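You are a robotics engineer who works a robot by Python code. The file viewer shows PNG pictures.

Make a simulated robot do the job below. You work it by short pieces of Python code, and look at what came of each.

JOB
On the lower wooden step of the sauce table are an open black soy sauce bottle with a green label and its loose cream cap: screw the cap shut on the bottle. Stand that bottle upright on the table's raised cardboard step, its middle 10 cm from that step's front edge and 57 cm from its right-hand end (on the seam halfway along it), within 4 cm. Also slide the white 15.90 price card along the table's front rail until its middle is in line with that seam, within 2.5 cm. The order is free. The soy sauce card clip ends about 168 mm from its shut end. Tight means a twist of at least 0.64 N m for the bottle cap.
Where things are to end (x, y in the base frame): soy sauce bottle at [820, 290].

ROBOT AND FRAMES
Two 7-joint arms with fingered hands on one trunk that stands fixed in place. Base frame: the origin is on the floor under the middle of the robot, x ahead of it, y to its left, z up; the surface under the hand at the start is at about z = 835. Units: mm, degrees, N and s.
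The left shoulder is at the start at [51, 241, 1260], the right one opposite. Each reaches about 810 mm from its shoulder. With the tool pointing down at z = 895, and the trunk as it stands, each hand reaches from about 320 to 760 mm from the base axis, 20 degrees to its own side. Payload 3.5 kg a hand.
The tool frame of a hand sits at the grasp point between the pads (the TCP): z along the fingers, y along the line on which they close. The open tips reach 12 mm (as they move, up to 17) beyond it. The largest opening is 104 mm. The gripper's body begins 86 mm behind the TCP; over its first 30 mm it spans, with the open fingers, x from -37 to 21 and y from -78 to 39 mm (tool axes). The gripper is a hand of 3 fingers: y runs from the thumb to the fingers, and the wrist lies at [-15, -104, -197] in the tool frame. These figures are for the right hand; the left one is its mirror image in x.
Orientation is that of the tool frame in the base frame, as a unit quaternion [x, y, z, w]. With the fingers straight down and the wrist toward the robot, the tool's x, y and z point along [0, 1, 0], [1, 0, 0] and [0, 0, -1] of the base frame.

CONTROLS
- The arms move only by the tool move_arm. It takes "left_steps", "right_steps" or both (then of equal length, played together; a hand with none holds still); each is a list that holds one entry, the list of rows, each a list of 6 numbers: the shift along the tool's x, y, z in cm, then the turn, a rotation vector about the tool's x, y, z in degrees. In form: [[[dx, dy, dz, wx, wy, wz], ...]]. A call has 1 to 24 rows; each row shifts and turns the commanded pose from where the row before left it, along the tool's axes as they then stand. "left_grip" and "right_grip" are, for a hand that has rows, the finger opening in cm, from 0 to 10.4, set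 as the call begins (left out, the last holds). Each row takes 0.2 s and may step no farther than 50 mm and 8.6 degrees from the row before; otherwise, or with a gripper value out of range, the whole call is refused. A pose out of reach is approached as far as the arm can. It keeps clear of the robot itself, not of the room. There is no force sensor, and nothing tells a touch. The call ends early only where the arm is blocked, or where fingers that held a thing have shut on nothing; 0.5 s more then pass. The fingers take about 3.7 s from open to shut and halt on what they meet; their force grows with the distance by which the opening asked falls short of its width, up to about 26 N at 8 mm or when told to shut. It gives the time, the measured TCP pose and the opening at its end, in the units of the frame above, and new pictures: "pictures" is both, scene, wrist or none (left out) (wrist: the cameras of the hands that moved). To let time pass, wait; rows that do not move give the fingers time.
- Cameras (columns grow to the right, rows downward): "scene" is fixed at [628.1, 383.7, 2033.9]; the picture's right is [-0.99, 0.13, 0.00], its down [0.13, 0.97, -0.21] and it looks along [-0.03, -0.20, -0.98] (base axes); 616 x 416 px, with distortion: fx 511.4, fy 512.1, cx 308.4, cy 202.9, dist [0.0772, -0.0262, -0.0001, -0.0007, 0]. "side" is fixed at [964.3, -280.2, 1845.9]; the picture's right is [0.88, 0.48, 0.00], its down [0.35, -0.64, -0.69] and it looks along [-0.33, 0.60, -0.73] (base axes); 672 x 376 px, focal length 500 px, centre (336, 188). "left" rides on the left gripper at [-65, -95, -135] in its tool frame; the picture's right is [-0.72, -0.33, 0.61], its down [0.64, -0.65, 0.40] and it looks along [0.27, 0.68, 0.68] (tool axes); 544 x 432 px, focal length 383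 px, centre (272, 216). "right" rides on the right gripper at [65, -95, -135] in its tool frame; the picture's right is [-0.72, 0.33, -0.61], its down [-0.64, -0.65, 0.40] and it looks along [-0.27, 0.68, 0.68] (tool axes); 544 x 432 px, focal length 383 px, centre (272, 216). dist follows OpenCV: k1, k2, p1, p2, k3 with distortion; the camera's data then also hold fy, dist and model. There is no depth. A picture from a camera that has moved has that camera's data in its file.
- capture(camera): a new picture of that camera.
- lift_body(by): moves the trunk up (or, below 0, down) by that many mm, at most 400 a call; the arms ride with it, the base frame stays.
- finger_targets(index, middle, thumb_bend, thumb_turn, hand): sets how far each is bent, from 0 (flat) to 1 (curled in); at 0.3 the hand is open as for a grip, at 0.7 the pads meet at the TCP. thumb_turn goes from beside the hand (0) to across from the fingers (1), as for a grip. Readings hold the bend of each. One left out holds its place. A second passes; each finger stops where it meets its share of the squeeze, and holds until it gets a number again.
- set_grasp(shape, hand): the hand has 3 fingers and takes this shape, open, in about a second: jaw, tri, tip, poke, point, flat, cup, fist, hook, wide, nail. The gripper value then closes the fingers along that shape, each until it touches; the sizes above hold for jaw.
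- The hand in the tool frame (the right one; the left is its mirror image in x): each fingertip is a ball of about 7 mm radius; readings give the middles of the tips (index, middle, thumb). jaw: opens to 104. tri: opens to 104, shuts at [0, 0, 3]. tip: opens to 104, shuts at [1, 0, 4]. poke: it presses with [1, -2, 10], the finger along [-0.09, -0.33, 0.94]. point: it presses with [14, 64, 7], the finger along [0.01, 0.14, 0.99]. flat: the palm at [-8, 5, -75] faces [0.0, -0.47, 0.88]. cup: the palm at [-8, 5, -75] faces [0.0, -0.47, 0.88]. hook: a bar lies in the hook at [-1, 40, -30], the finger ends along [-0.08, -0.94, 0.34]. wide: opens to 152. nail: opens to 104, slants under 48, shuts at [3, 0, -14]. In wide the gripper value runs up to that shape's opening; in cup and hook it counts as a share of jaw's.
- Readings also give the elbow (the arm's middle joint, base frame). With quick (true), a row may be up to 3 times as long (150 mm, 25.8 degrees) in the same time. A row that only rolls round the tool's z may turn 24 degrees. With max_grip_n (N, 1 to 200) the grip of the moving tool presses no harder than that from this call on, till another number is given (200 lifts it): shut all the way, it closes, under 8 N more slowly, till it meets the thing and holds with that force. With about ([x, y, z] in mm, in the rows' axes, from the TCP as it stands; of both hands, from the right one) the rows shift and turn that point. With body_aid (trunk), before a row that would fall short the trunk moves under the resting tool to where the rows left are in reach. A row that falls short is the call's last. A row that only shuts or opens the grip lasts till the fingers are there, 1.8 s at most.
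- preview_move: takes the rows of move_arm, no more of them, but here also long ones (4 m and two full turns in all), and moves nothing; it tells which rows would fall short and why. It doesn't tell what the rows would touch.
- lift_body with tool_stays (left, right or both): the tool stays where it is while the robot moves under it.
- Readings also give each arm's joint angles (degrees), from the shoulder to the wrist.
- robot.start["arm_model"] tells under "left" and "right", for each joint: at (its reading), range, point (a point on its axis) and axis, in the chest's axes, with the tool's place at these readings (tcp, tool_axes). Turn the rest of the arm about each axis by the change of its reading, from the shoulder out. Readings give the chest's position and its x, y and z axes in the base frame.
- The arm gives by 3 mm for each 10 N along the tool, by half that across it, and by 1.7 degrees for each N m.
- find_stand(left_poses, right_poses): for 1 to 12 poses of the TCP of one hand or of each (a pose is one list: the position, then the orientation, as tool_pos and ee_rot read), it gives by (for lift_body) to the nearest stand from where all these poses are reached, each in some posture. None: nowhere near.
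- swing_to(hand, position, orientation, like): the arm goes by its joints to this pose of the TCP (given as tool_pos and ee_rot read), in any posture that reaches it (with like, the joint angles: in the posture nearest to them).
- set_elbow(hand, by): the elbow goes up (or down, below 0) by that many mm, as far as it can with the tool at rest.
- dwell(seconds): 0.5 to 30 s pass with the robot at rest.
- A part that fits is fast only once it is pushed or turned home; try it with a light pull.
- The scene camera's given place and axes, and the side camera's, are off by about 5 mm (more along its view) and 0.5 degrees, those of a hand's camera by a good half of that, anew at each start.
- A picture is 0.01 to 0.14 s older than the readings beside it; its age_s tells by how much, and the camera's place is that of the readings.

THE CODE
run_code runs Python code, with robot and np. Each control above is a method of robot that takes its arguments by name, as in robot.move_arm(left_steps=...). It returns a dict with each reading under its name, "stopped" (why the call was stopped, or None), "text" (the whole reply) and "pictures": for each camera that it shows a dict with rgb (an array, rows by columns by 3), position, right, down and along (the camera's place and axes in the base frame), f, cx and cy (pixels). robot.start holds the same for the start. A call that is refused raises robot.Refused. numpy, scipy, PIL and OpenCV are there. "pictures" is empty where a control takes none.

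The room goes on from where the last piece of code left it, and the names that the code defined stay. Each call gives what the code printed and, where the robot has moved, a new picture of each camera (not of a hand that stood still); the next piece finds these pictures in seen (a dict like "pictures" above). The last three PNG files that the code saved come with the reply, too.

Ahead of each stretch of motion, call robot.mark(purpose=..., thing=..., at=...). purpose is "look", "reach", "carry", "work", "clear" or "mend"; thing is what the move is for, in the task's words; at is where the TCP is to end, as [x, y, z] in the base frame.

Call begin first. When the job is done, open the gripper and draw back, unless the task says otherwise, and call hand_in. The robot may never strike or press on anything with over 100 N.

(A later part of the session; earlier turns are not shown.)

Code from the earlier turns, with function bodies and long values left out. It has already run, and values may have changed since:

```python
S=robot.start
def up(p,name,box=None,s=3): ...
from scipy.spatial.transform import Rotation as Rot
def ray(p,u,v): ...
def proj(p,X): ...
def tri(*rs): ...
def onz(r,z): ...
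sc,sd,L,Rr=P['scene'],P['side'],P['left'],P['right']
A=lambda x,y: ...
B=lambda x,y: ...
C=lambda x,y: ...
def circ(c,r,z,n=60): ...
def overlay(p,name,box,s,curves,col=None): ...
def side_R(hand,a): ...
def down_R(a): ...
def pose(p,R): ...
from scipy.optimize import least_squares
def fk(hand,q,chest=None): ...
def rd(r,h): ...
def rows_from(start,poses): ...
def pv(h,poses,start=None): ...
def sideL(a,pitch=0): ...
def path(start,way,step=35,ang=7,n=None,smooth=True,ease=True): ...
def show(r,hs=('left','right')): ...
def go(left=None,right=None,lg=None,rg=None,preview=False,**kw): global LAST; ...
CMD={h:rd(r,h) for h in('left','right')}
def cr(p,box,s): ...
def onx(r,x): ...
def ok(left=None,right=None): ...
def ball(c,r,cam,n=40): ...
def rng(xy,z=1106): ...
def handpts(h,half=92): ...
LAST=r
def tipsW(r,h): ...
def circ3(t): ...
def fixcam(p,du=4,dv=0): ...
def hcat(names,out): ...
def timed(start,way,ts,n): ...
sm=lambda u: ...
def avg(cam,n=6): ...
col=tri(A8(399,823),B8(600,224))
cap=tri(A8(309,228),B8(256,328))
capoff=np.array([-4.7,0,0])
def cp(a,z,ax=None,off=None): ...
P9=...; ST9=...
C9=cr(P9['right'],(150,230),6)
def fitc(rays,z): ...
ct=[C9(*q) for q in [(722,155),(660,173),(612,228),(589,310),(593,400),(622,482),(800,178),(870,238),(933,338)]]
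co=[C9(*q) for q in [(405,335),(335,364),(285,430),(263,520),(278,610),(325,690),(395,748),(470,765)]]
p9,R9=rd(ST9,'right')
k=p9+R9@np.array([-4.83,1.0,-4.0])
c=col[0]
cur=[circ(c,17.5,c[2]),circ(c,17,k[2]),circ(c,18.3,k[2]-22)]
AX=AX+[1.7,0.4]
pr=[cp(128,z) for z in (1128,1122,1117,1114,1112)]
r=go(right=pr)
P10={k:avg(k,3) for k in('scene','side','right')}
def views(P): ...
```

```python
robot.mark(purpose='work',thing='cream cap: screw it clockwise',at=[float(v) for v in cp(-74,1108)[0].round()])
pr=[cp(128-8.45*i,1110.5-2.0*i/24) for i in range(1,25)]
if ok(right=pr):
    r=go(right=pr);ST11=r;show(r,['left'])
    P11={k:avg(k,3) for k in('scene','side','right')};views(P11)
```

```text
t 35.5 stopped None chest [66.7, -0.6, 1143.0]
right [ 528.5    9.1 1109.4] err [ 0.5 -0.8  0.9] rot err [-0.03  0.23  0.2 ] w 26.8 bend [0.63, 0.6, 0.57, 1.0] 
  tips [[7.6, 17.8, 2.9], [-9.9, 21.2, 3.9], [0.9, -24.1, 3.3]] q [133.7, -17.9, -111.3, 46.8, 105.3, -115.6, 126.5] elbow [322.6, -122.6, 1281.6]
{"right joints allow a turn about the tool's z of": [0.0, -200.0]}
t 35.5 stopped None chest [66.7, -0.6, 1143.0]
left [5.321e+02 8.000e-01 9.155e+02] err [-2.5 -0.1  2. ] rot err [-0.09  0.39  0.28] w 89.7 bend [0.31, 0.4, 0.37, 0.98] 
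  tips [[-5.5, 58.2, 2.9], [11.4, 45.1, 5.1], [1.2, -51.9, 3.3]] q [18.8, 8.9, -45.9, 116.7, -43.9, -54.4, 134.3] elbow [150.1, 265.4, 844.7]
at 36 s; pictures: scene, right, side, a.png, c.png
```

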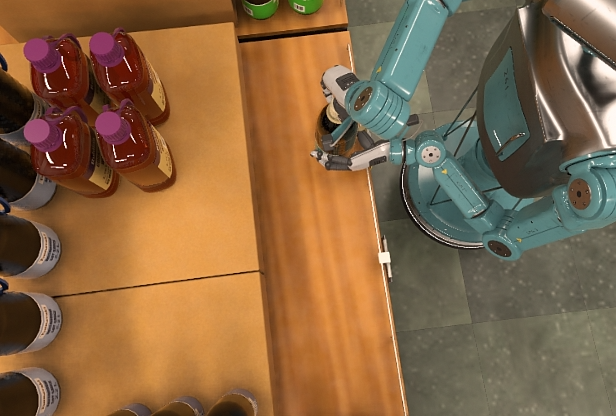

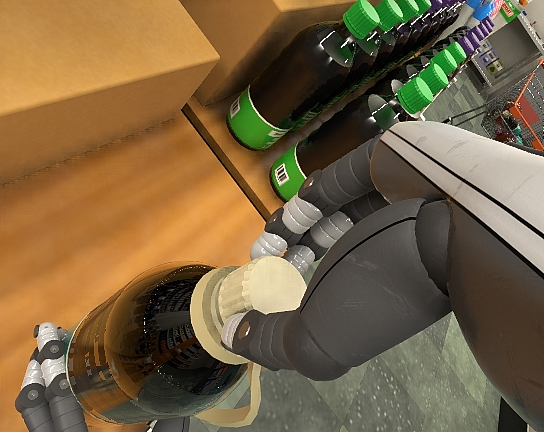

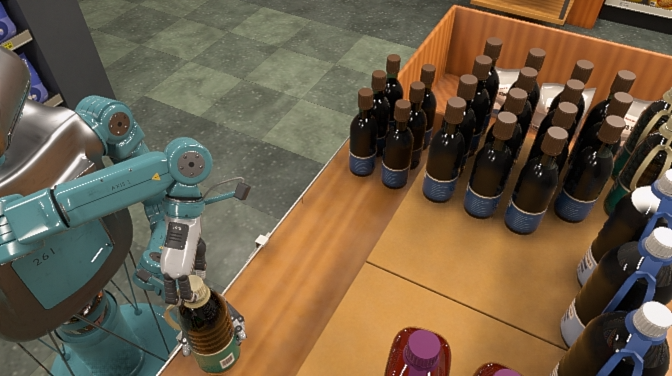

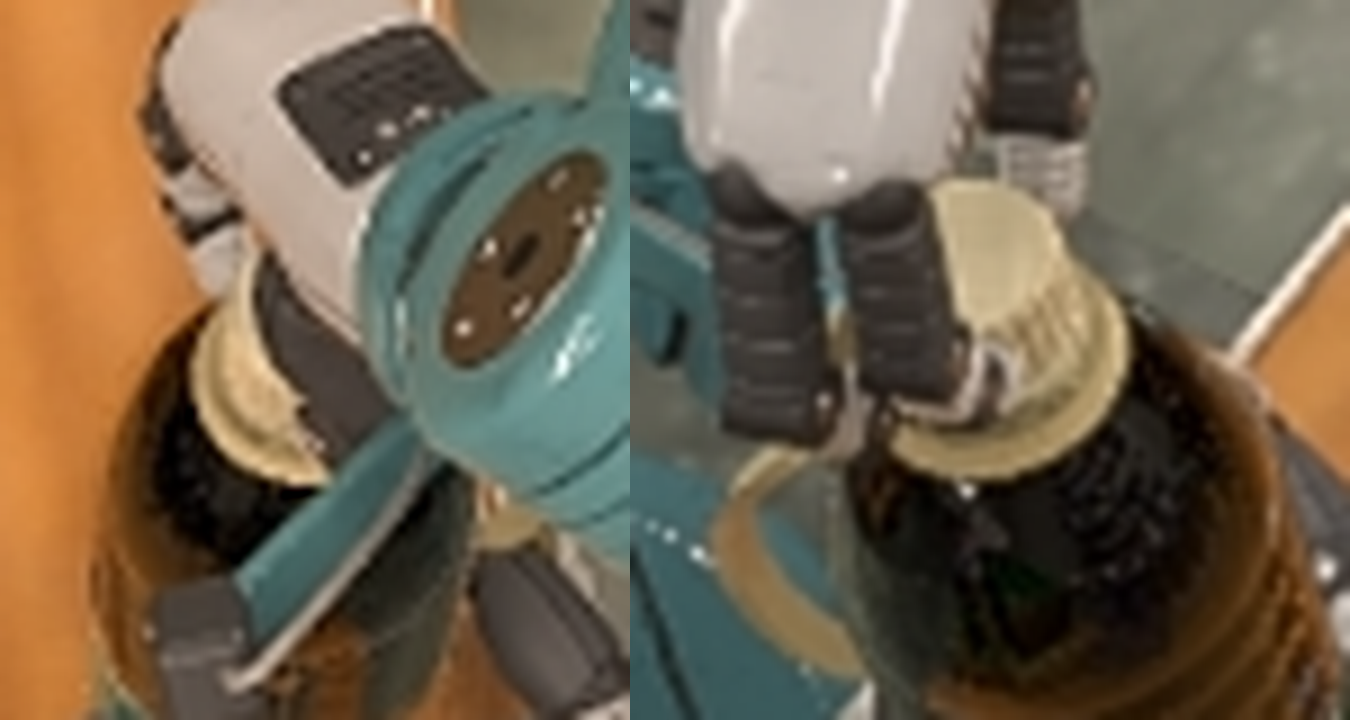

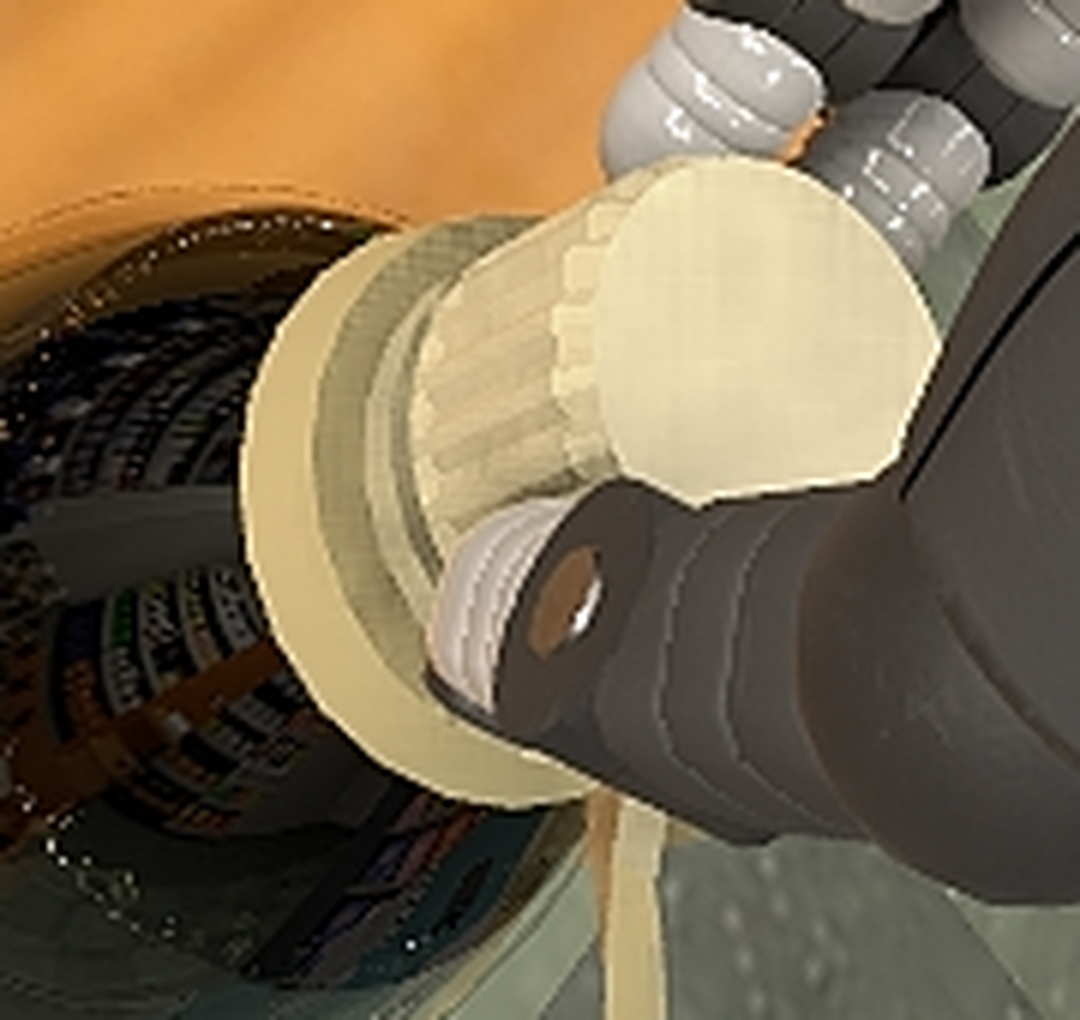

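```python
def roll(deg,n,rg=None,**kw):
    """turn clockwise (deg>0) about the cap's axis"""
    global LAST
    w=np.ones(n)
    if n>3:w[0]=w[-1]=.55
    rows=[[0,0,0,0,0,float(deg*x/w.sum())] for x in w]
    a=dict(right_steps=[rows],about=[float(v) for v in capoff])
    if rg is not None:a['right_grip']=rg
    r=robot.move_arm(**a,**kw);LAST=r
    p,R=CMD['right'];R2=R@Rot.from_euler('z',deg,degrees=True).as_matrix();CMD['right']=(p+R@capoff-R2@capoff,R2)
    show(r);print({k:r[k] for k in r if k not in S});return r
r=go(right=[cp(-74.8,1109.0)]*2,rg=5.2)
print(robot.preview_move(right_steps=[[[0,0,0,0,0,-16.7]]*12],about=[-4.7,0,0])['text'])
```

```text
t 37.1 stopped None chest [66.9, -0.3, 1143.0]
right [ 528.2    9.3 1109.6] err [ 0.2 -0.6  0.6] rot err [-0.14  0.21  0.2 ] w 51.3 bend [0.51, 0.5, 0.5, 1.0] 
  tips [[6.4, 31.6, 3.5], [-11.4, 32.6, 3.3], [0.1, -34.1, 3.0]] q [133.6, -18.0, -111.4, 46.9, 105.2, -115.5, 126.7] elbow [322.6, -122.6, 1281.6]
{"right joints allow a turn about the tool's z of": [0.0, -200.0]}
every row is in reach
right fingertips at the last pose, as now bent (base frame): [[497.0, 28.0, 1104.0], [510.0, 39.0, 1104.0], [540.0, -22.0, 1105.0]]
at 37 s; pictures: scene, right, side
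```

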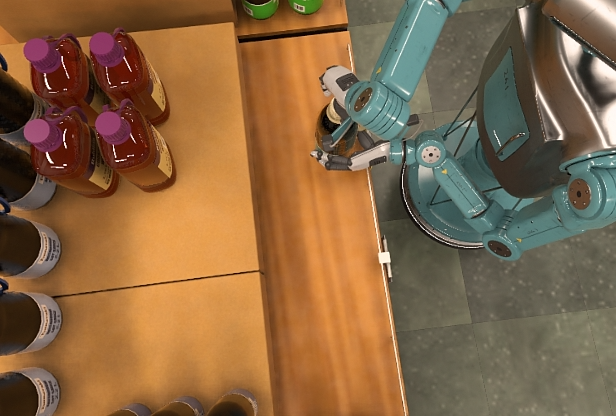

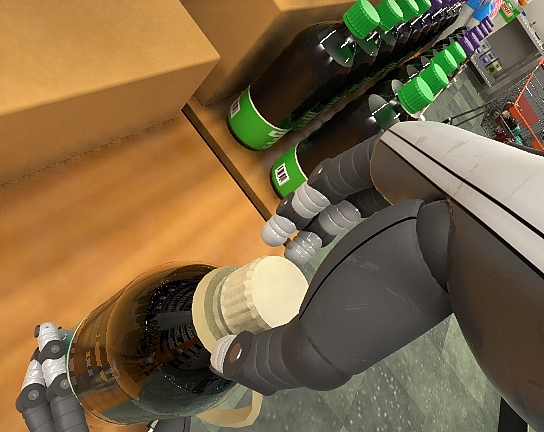

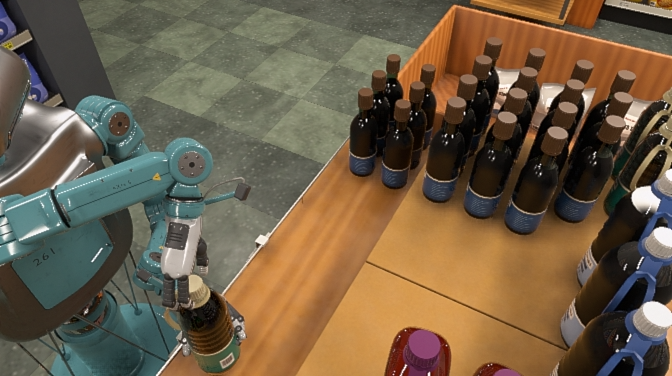

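```python
P12=dict(seen);ST12=LAST
try: r=roll(-198,14,rg=5.6)
except robot.Refused as e:
    print(e)
    r=go(right=[cp(-74.8+8.25*i,1109) for i in range(1,25)],rg=5.6)
ST13=r
P13={k:avg(k,3) for k in('scene','side','right')};views(P13)
up(P12['right'],'b.png',(150,230,330,400),6)
```

```text
t 40.4 stopped None chest [66.9, -0.5, 1142.8]
left [5.319e+02 7.000e-01 9.154e+02] err [-2.7 -0.2  1.9] rot err [-0.    0.45  0.02] w 90.8 bend [0.31, 0.4, 0.36, 0.98] 
  tips [[-5.5, 58.2, 2.9], [11.4, 45.1, 5.1], [0.1, -52.8, 2.3]] q [18.7, 8.9, -46.0, 116.7, -44.0, -54.4, 134.2] elbow [150.1, 265.4, 844.7]
right [ 520.5    5.1 1108.2] err [ 1.  -1.  -0.8] rot err [0.19 0.18 0.15] w 55.7 bend [0.48, 0.49, 0.49, 1.0] 
  tips [[6.4, 35.2, 4.5], [-11.2, 35.0, 3.8], [0.2, -36.0, 2.7]] q [111.0, 3.0, -69.2, 45.5, 120.0, -102.2, -68.9] elbow [380.9, -226.5, 1202.7]
{"right joints allow a turn about the tool's z of": [200.0, -10.0]}
at 40 s; pictures: scene, right, side, a.png, c.png, b.png
```

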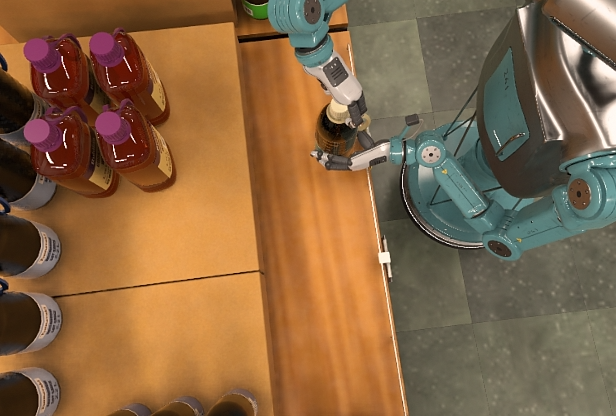

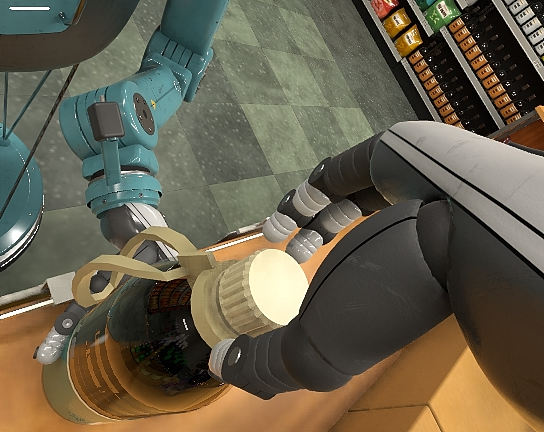

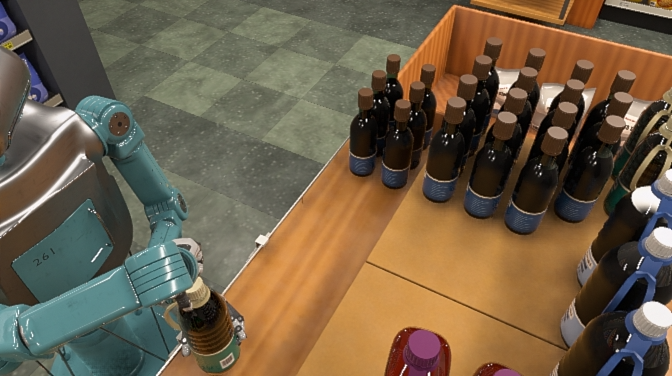

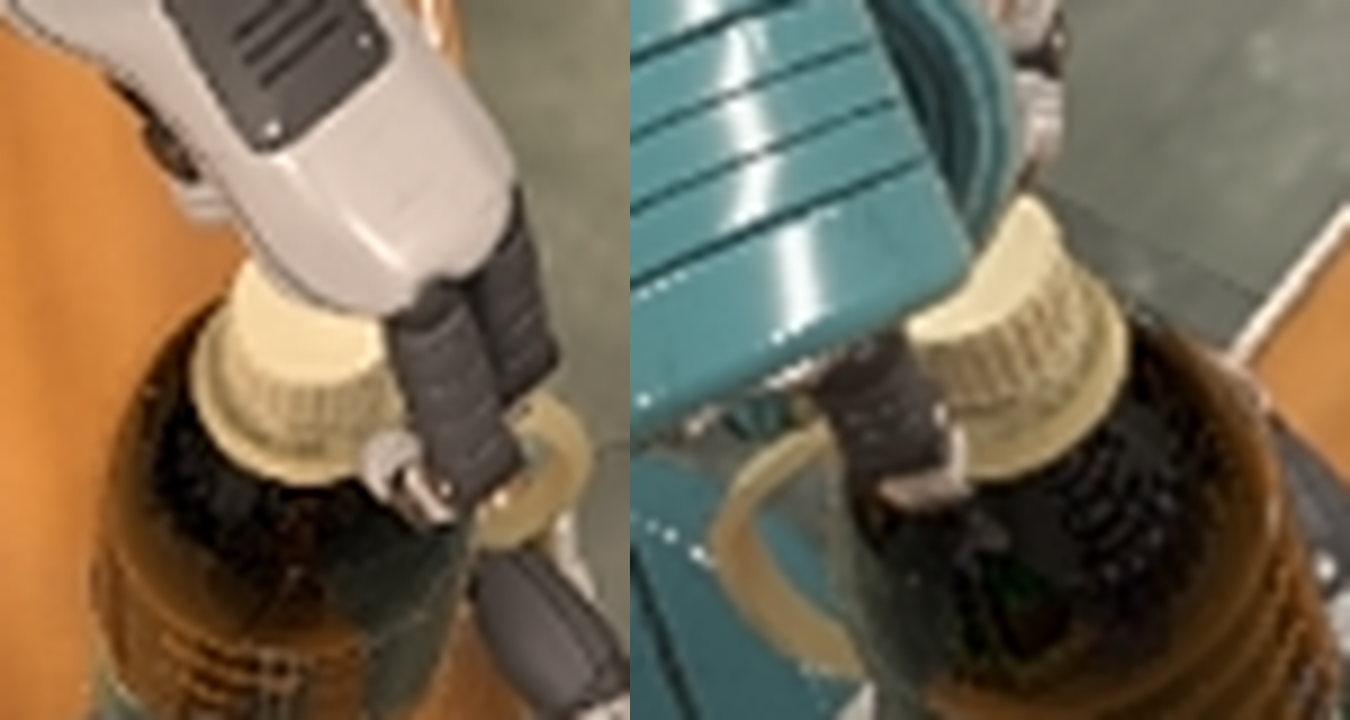

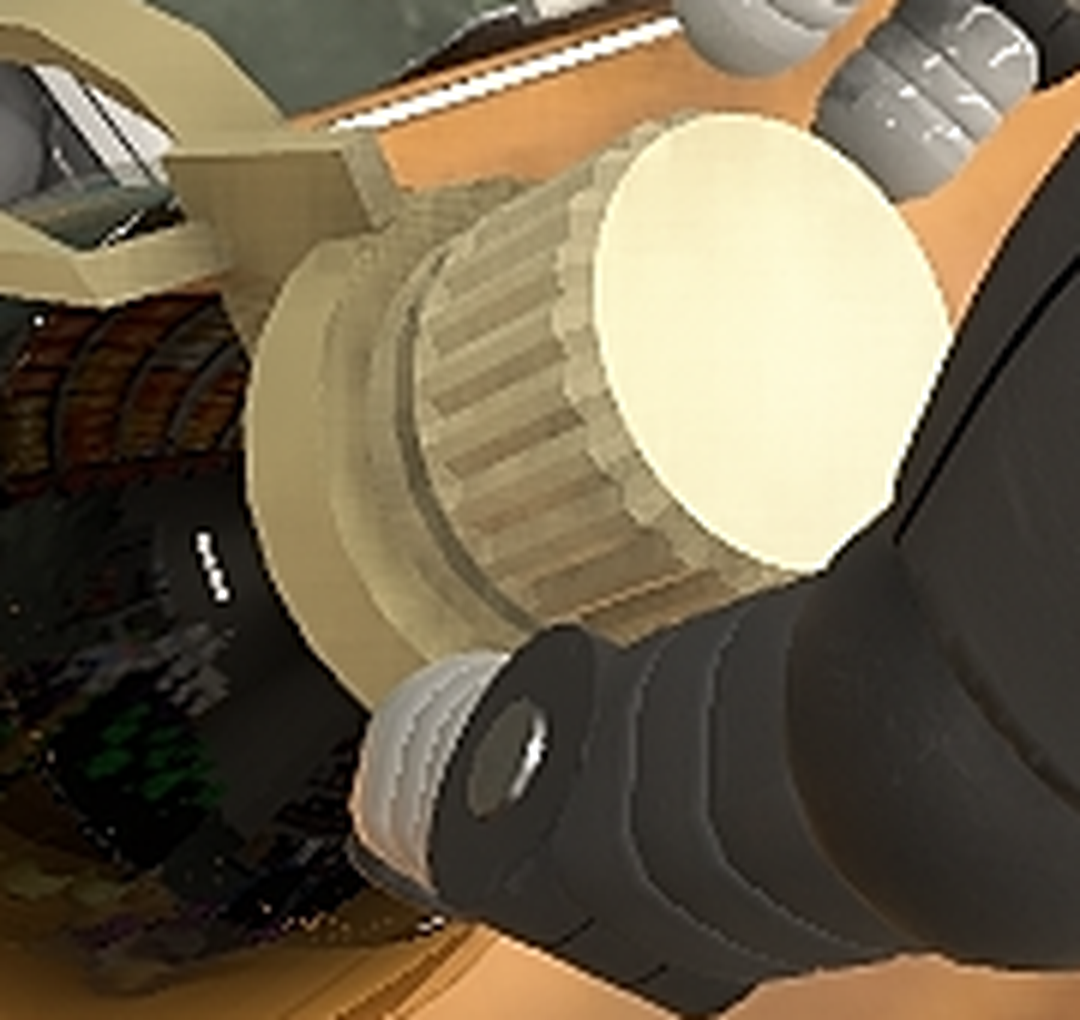

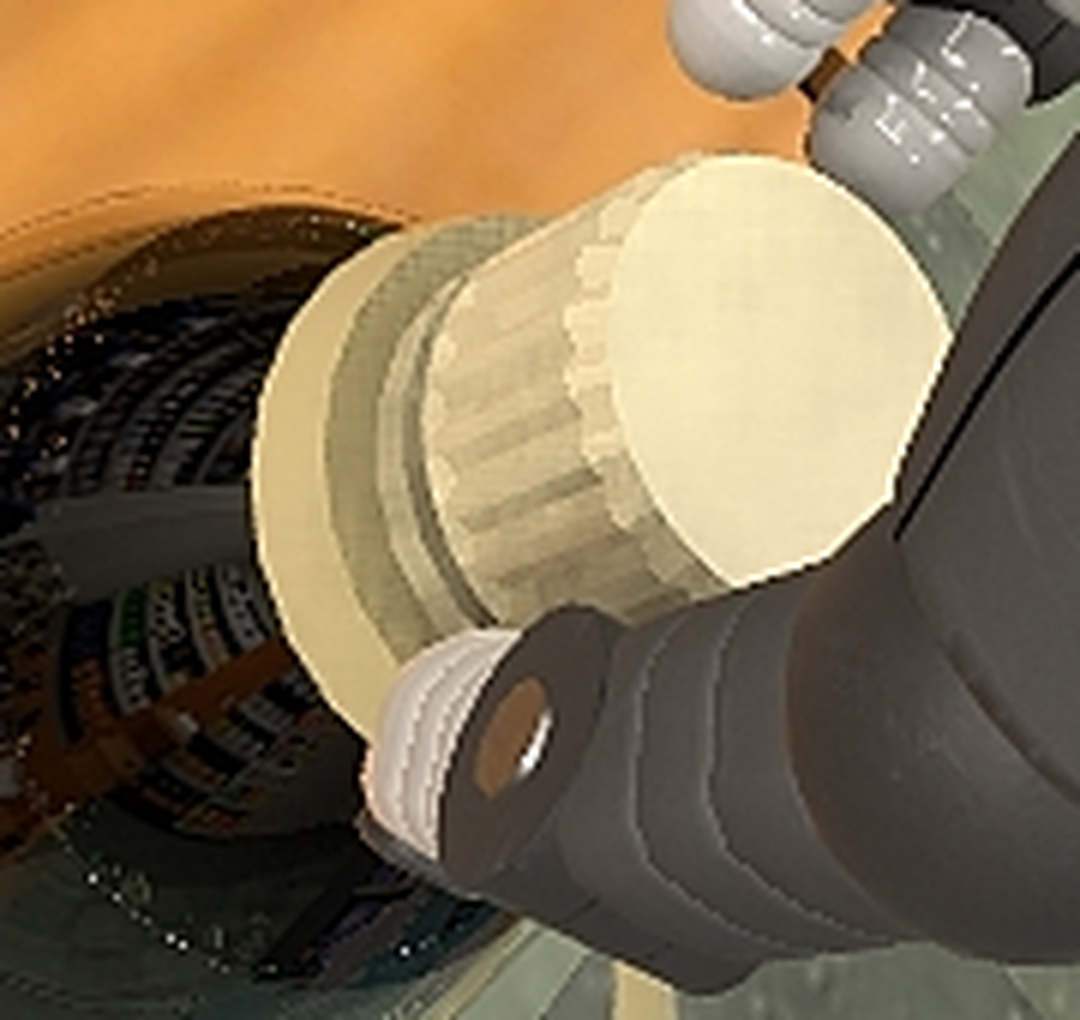

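```python
C12=cr(P12['right'],(150,230),6);C13=cr(P13['right'],(150,230),6)
e12=[C12(*q) for q in [(745,154),(680,175),(630,230),(607,320),(617,420),(660,510),(730,582),(820,177),(890,235),(948,330)]]
e13=[C13(*q) for q in [(735,113),(670,130),(618,185),(594,280),(606,380),(650,470),(720,540),(800,572),(812,135),(885,198),(948,320)]]
for z in (1112,1114,1116,1118): print(z,fitc(e12,z),fitc(e13,z))
print(AX,[ (rd(s,'right')[0]+rd(s,'right')[1]@capoff).round(1) for s in (ST12,ST13)])
```

```text
1112 (array([520.75,   3.29,  17.81]), np.float64(0.21)) (array([521.86,  15.84,  18.15]), np.float64(0.12))
1114 (array([521.43,   5.05,  17.53]), np.float64(0.2)) (array([521.81,  13.93,  17.87]), np.float64(0.12))
1116 (array([522.12,   6.82,  17.26]), np.float64(0.2)) (array([521.76,  12.02,  17.6 ]), np.float64(0.12))
1118 (array([522.8 ,   8.58,  16.99]), np.float64(0.2)) (array([521.71,  10.11,  17.32]), np.float64(0.12))
[523.4703194   8.65     ] [array([ 523.7,    8.1, 1109.6]), array([ 524.4,    7.7, 1108.2])]
at 40 s; pictures: none, as the robot has not moved
```

```python
AX=AX+[-2,1.5];capoff=np.array([-2.2,0,0]);yaw=123.2;zc=1108.5
r=go(right=[cp(yaw,zc)]*2,rg=0,max_grip_n=200);ST14=r
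P14={'right':avg('right',2)};up(P14['right'],'b.png',(150,230,330,400),6)
def turn(deg,step=8.4,dz=1/130):
    global yaw,zc
    n=int(np.ceil(deg/step));pr=[cp(yaw-deg*i/n,zc-deg*dz*i/n) for i in range(1,n+1)]
    if ok(right=pr):
        r=go(right=pr);show(r,['left']);yaw-=deg;zc-=deg*dz;print('yaw',yaw);return r
r=turn(84);ST15=r
P15={k:avg(k,2) for k in('scene','side','right')};views(P15)
```

```text
t 41.3 stopped None chest [66.9, -0.3, 1142.8]
right [ 520.3    8.7 1109. ] err [ 0.7 -0.2  0.5] rot err [-0.25  0.04  0.04] w 37.0 bend [0.57, 0.57, 0.55, 1.0] 
  tips [[6.5, 24.5, 4.6], [-11.1, 24.7, 4.2], [1.8, -27.0, 2.9]] q [111.1, 2.7, -69.2, 45.7, 119.8, -101.9, -68.4] elbow [383.1, -227.1, 1204.2]
{"right joints allow a turn about the tool's z of": [200.0, -10.0]}
t 44.0 stopped None chest [66.9, -0.4, 1142.8]
right [ 520.1   12.5 1107.2] err [ 0.   0.6 -0.7] rot err [-0.1   0.05 -0.02] w 26.9 bend [0.6, 0.59, 0.58, 1.0] 
  tips [[5.8, 19.9, 4.8], [-12.2, 20.3, 4.0], [-0.1, -24.5, 2.5]] q [124.3, 21.4, -88.7, 94.5, 90.7, -68.1, 38.6] elbow [352.3, -326.1, 1254.7]
{"right joints allow a turn about the tool's z of": [120.0, -100.0]}
t 44.0 stopped None chest [66.9, -0.4, 1142.8]
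left [5.319e+02 6.000e-01 9.151e+02] err [-2.7 -0.3  1.6] rot err [-0.08  0.49 -0.05] w 90.8 bend [0.31, 0.4, 0.36, 0.98] 
  tips [[-5.5, 58.2, 2.9], [11.4, 45.1, 5.1], [0.1, -52.8, 2.3]] q [18.7, 8.9, -45.9, 116.7, -44.0, -54.2, 134.3] elbow [150.1, 265.4, 844.7]
yaw 39.2
at 44 s; pictures: scene, right, side, b.png, a.png, c.png
```

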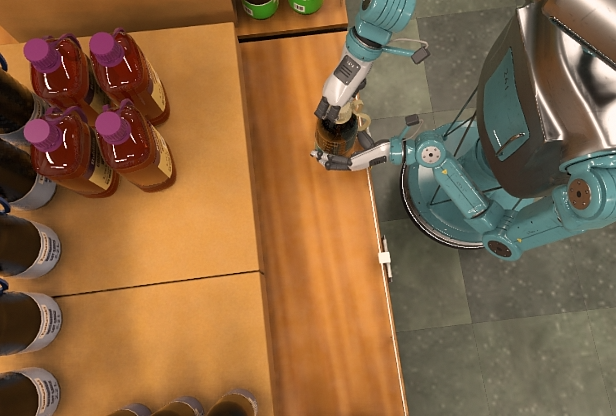

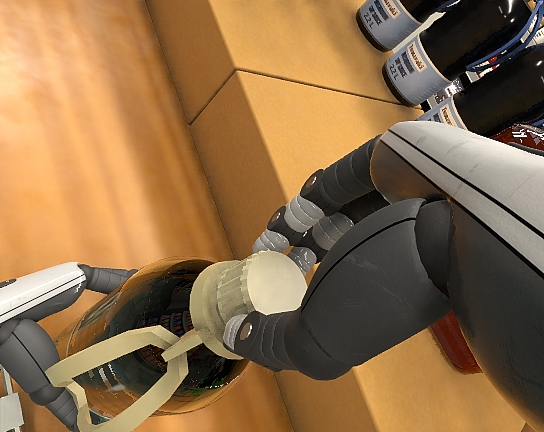

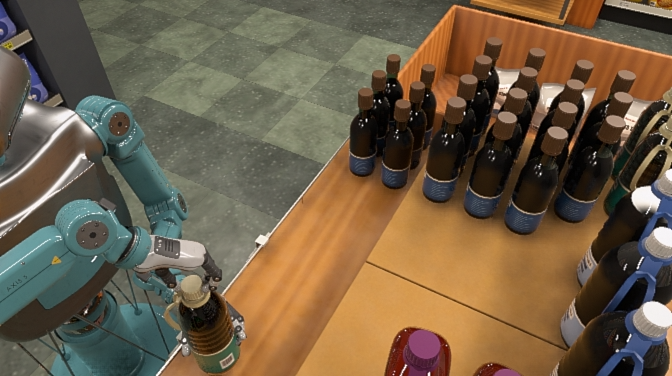

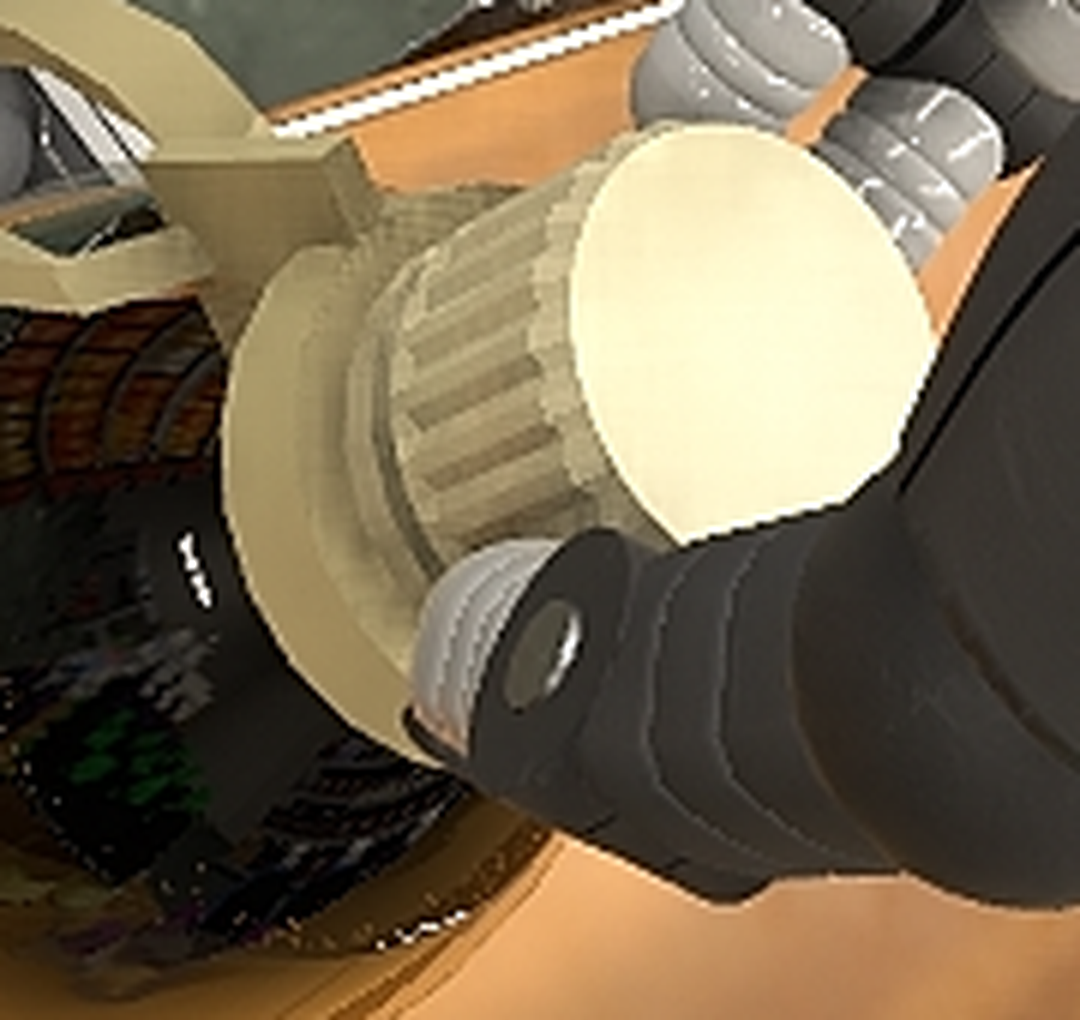

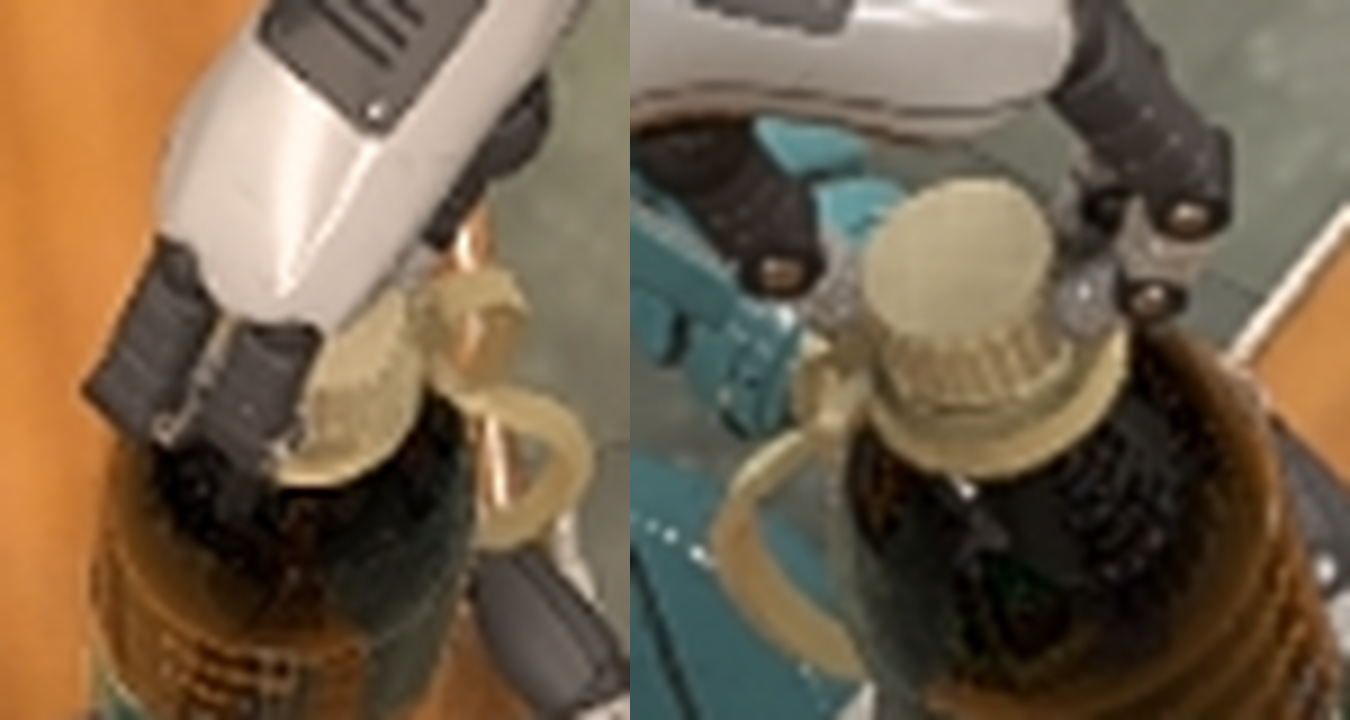

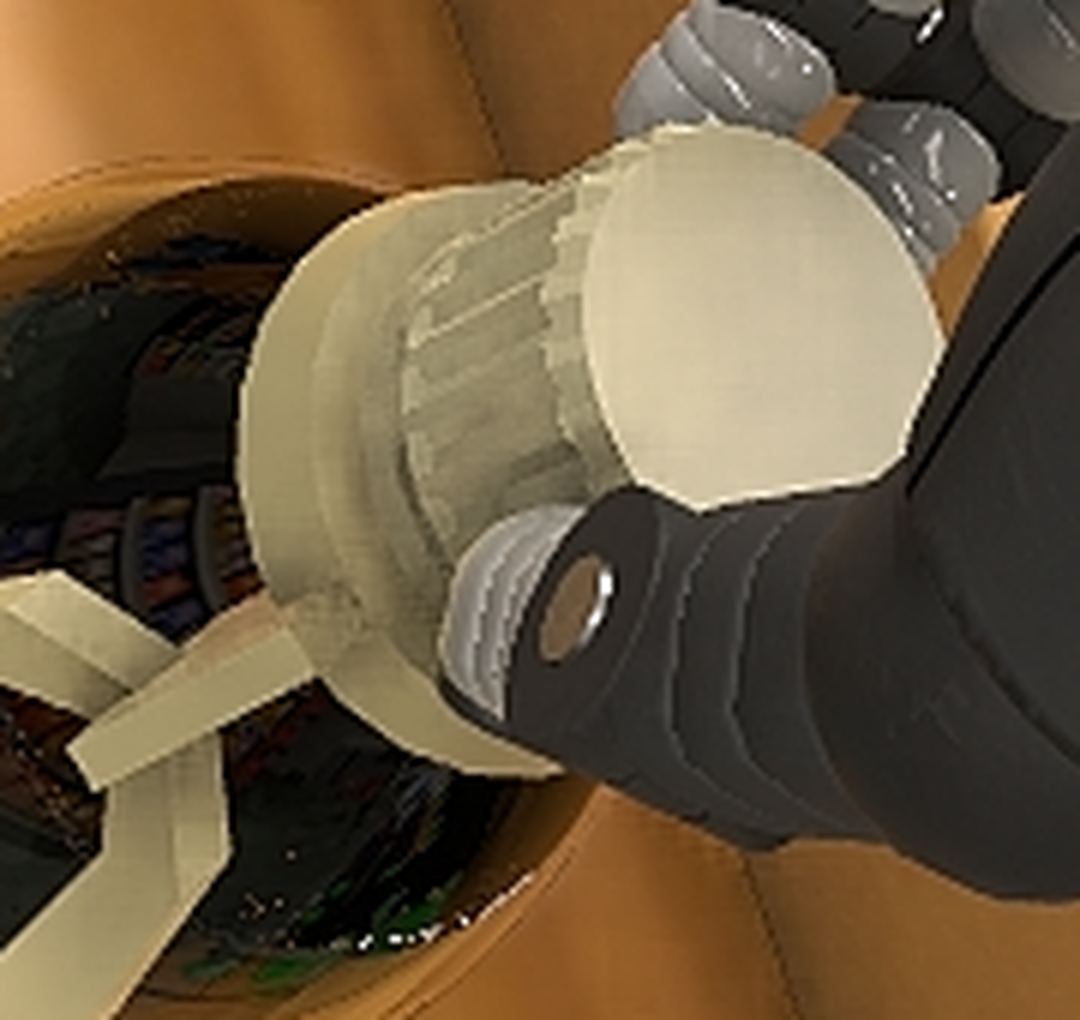

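```python
r=turn(50);ST16=r
P16={k:avg(k,2) for k in('scene','side','right','left')};views(P16)
```

```text
t 45.6 stopped None chest [67.0, -0.5, 1142.9]
right [ 522.9   11.6 1106.6] err [ 1.  -0.7 -0.9] rot err [ 0.4  -0.12 -0.32] w 26.5 bend [0.6, 0.59, 0.58, 1.0] 
  tips [[5.7, 21.3, 4.2], [-12.2, 20.3, 4.0], [-0.1, -22.4, 2.5]] q [133.6, 7.9, -97.7, 90.4, 85.5, -88.3, 92.2] elbow [340.6, -252.4, 1300.7]
{"right joints allow a turn about the tool's z of": [70.0, -140.0]}
t 45.6 stopped None chest [67.0, -0.5, 1142.9]
left [530.6   1.3 916.3] err [-4.   0.4  2.8] rot err [ 0.15  0.21 -0.08] w 89.1 bend [0.33, 0.4, 0.36, 0.98] 
  tips [[-5.1, 56.1, 3.3], [11.4, 45.1, 5.1], [0.1, -52.8, 2.3]] q [18.7, 8.9, -46.0, 116.7, -44.1, -54.2, 134.2] elbow [150.1, 265.4, 844.7]
yaw -10.799999999999997
at 46 s; pictures: scene, right, side, a.png, c.png
```

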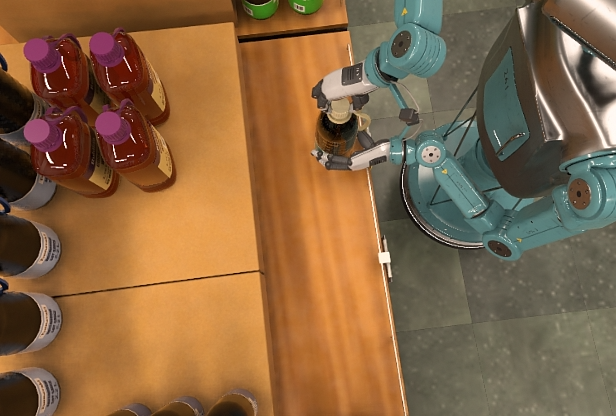

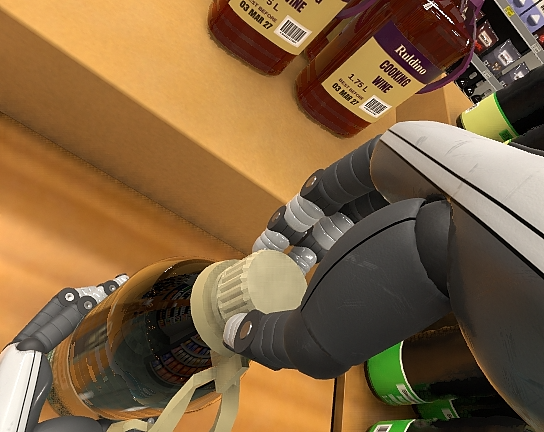

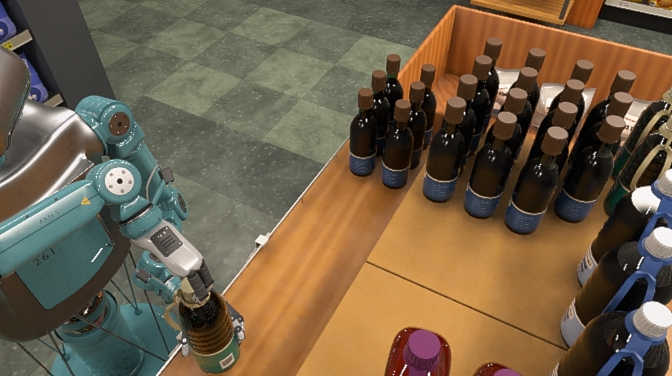

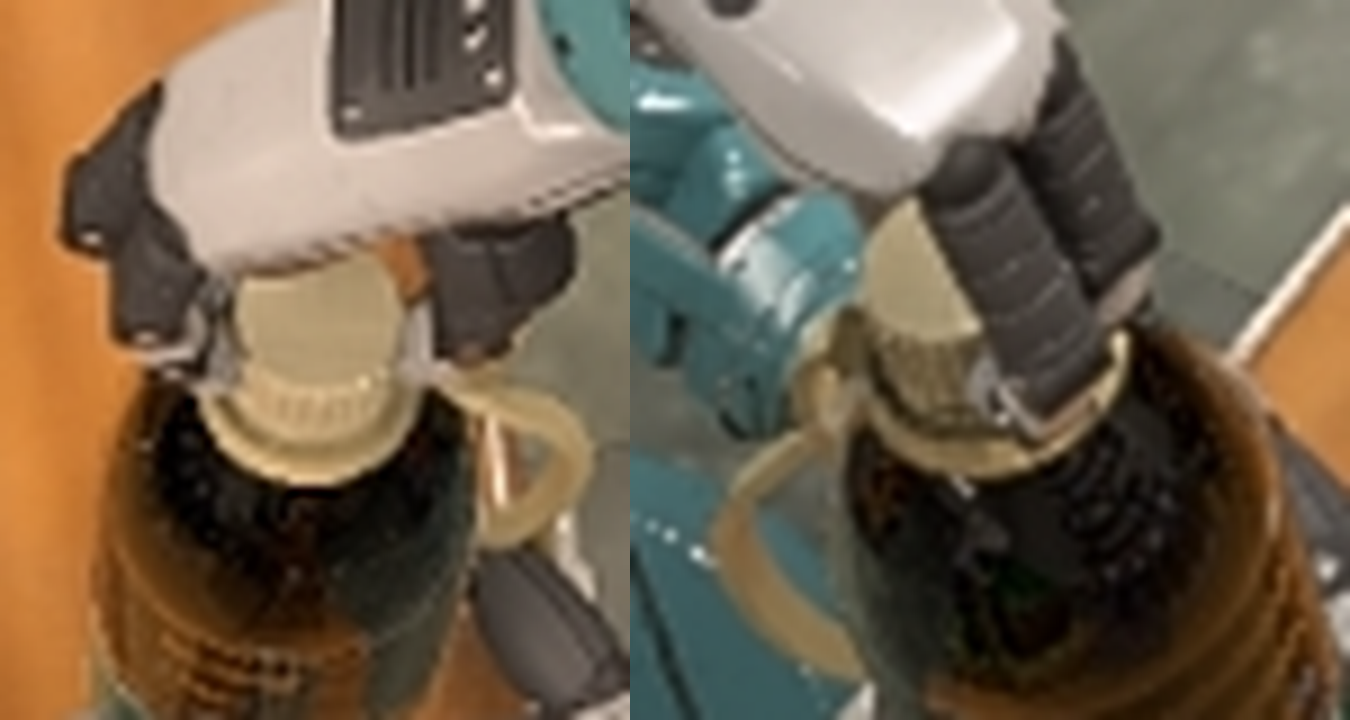

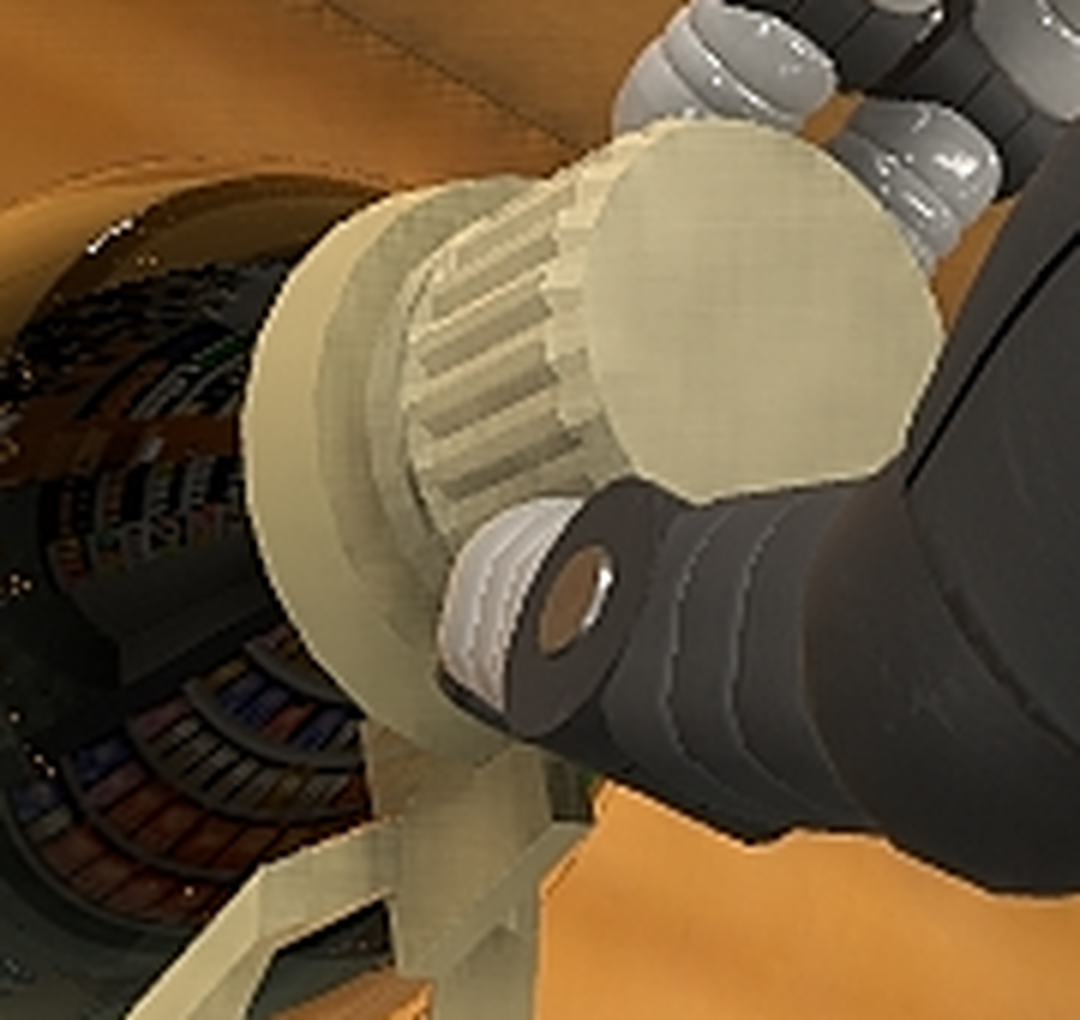

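```python
r=turn(58);ST17=r
P17={k:avg(k,2) for k in('scene','side','right','left')};views(P17)
```

```text
t 47.5 stopped None chest [67.0, -0.7, 1142.5]
right [ 524.3    8.9 1104.8] err [ 0.8 -2.  -2.2] rot err [ 0.04 -0.23  0.12] w 19.5 bend [0.72, 0.68, 0.81, 0.96] 
  tips [[5.2, 6.2, -0.5], [-11.3, 12.7, 1.2], [13.6, 3.0, -6.0]] q [132.0, -13.5, -104.3, 55.5, 98.3, -115.5, 127.2] elbow [336.6, -142.2, 1280.7]
{"right joints allow a turn about the tool's z of": [10.0, -200.0]}
t 47.5 stopped None chest [67.0, -0.7, 1142.5]
left [529.4   1.1 918.7] err [-5.2  0.2  5.2] rot err [ 0.19 -0.5  -0.28] w 87.3 bend [0.34, 0.4, 0.37, 0.99] 
  tips [[-5.8, 53.1, 4.2], [10.3, 45.0, 6.1], [0.6, -52.5, 2.5]] q [18.4, 9.5, -46.1, 117.1, -44.7, -53.4, 134.6] elbow [146.0, 270.5, 846.3]
yaw -68.8
at 48 s; pictures: scene, right, side, a.png, c.png
```

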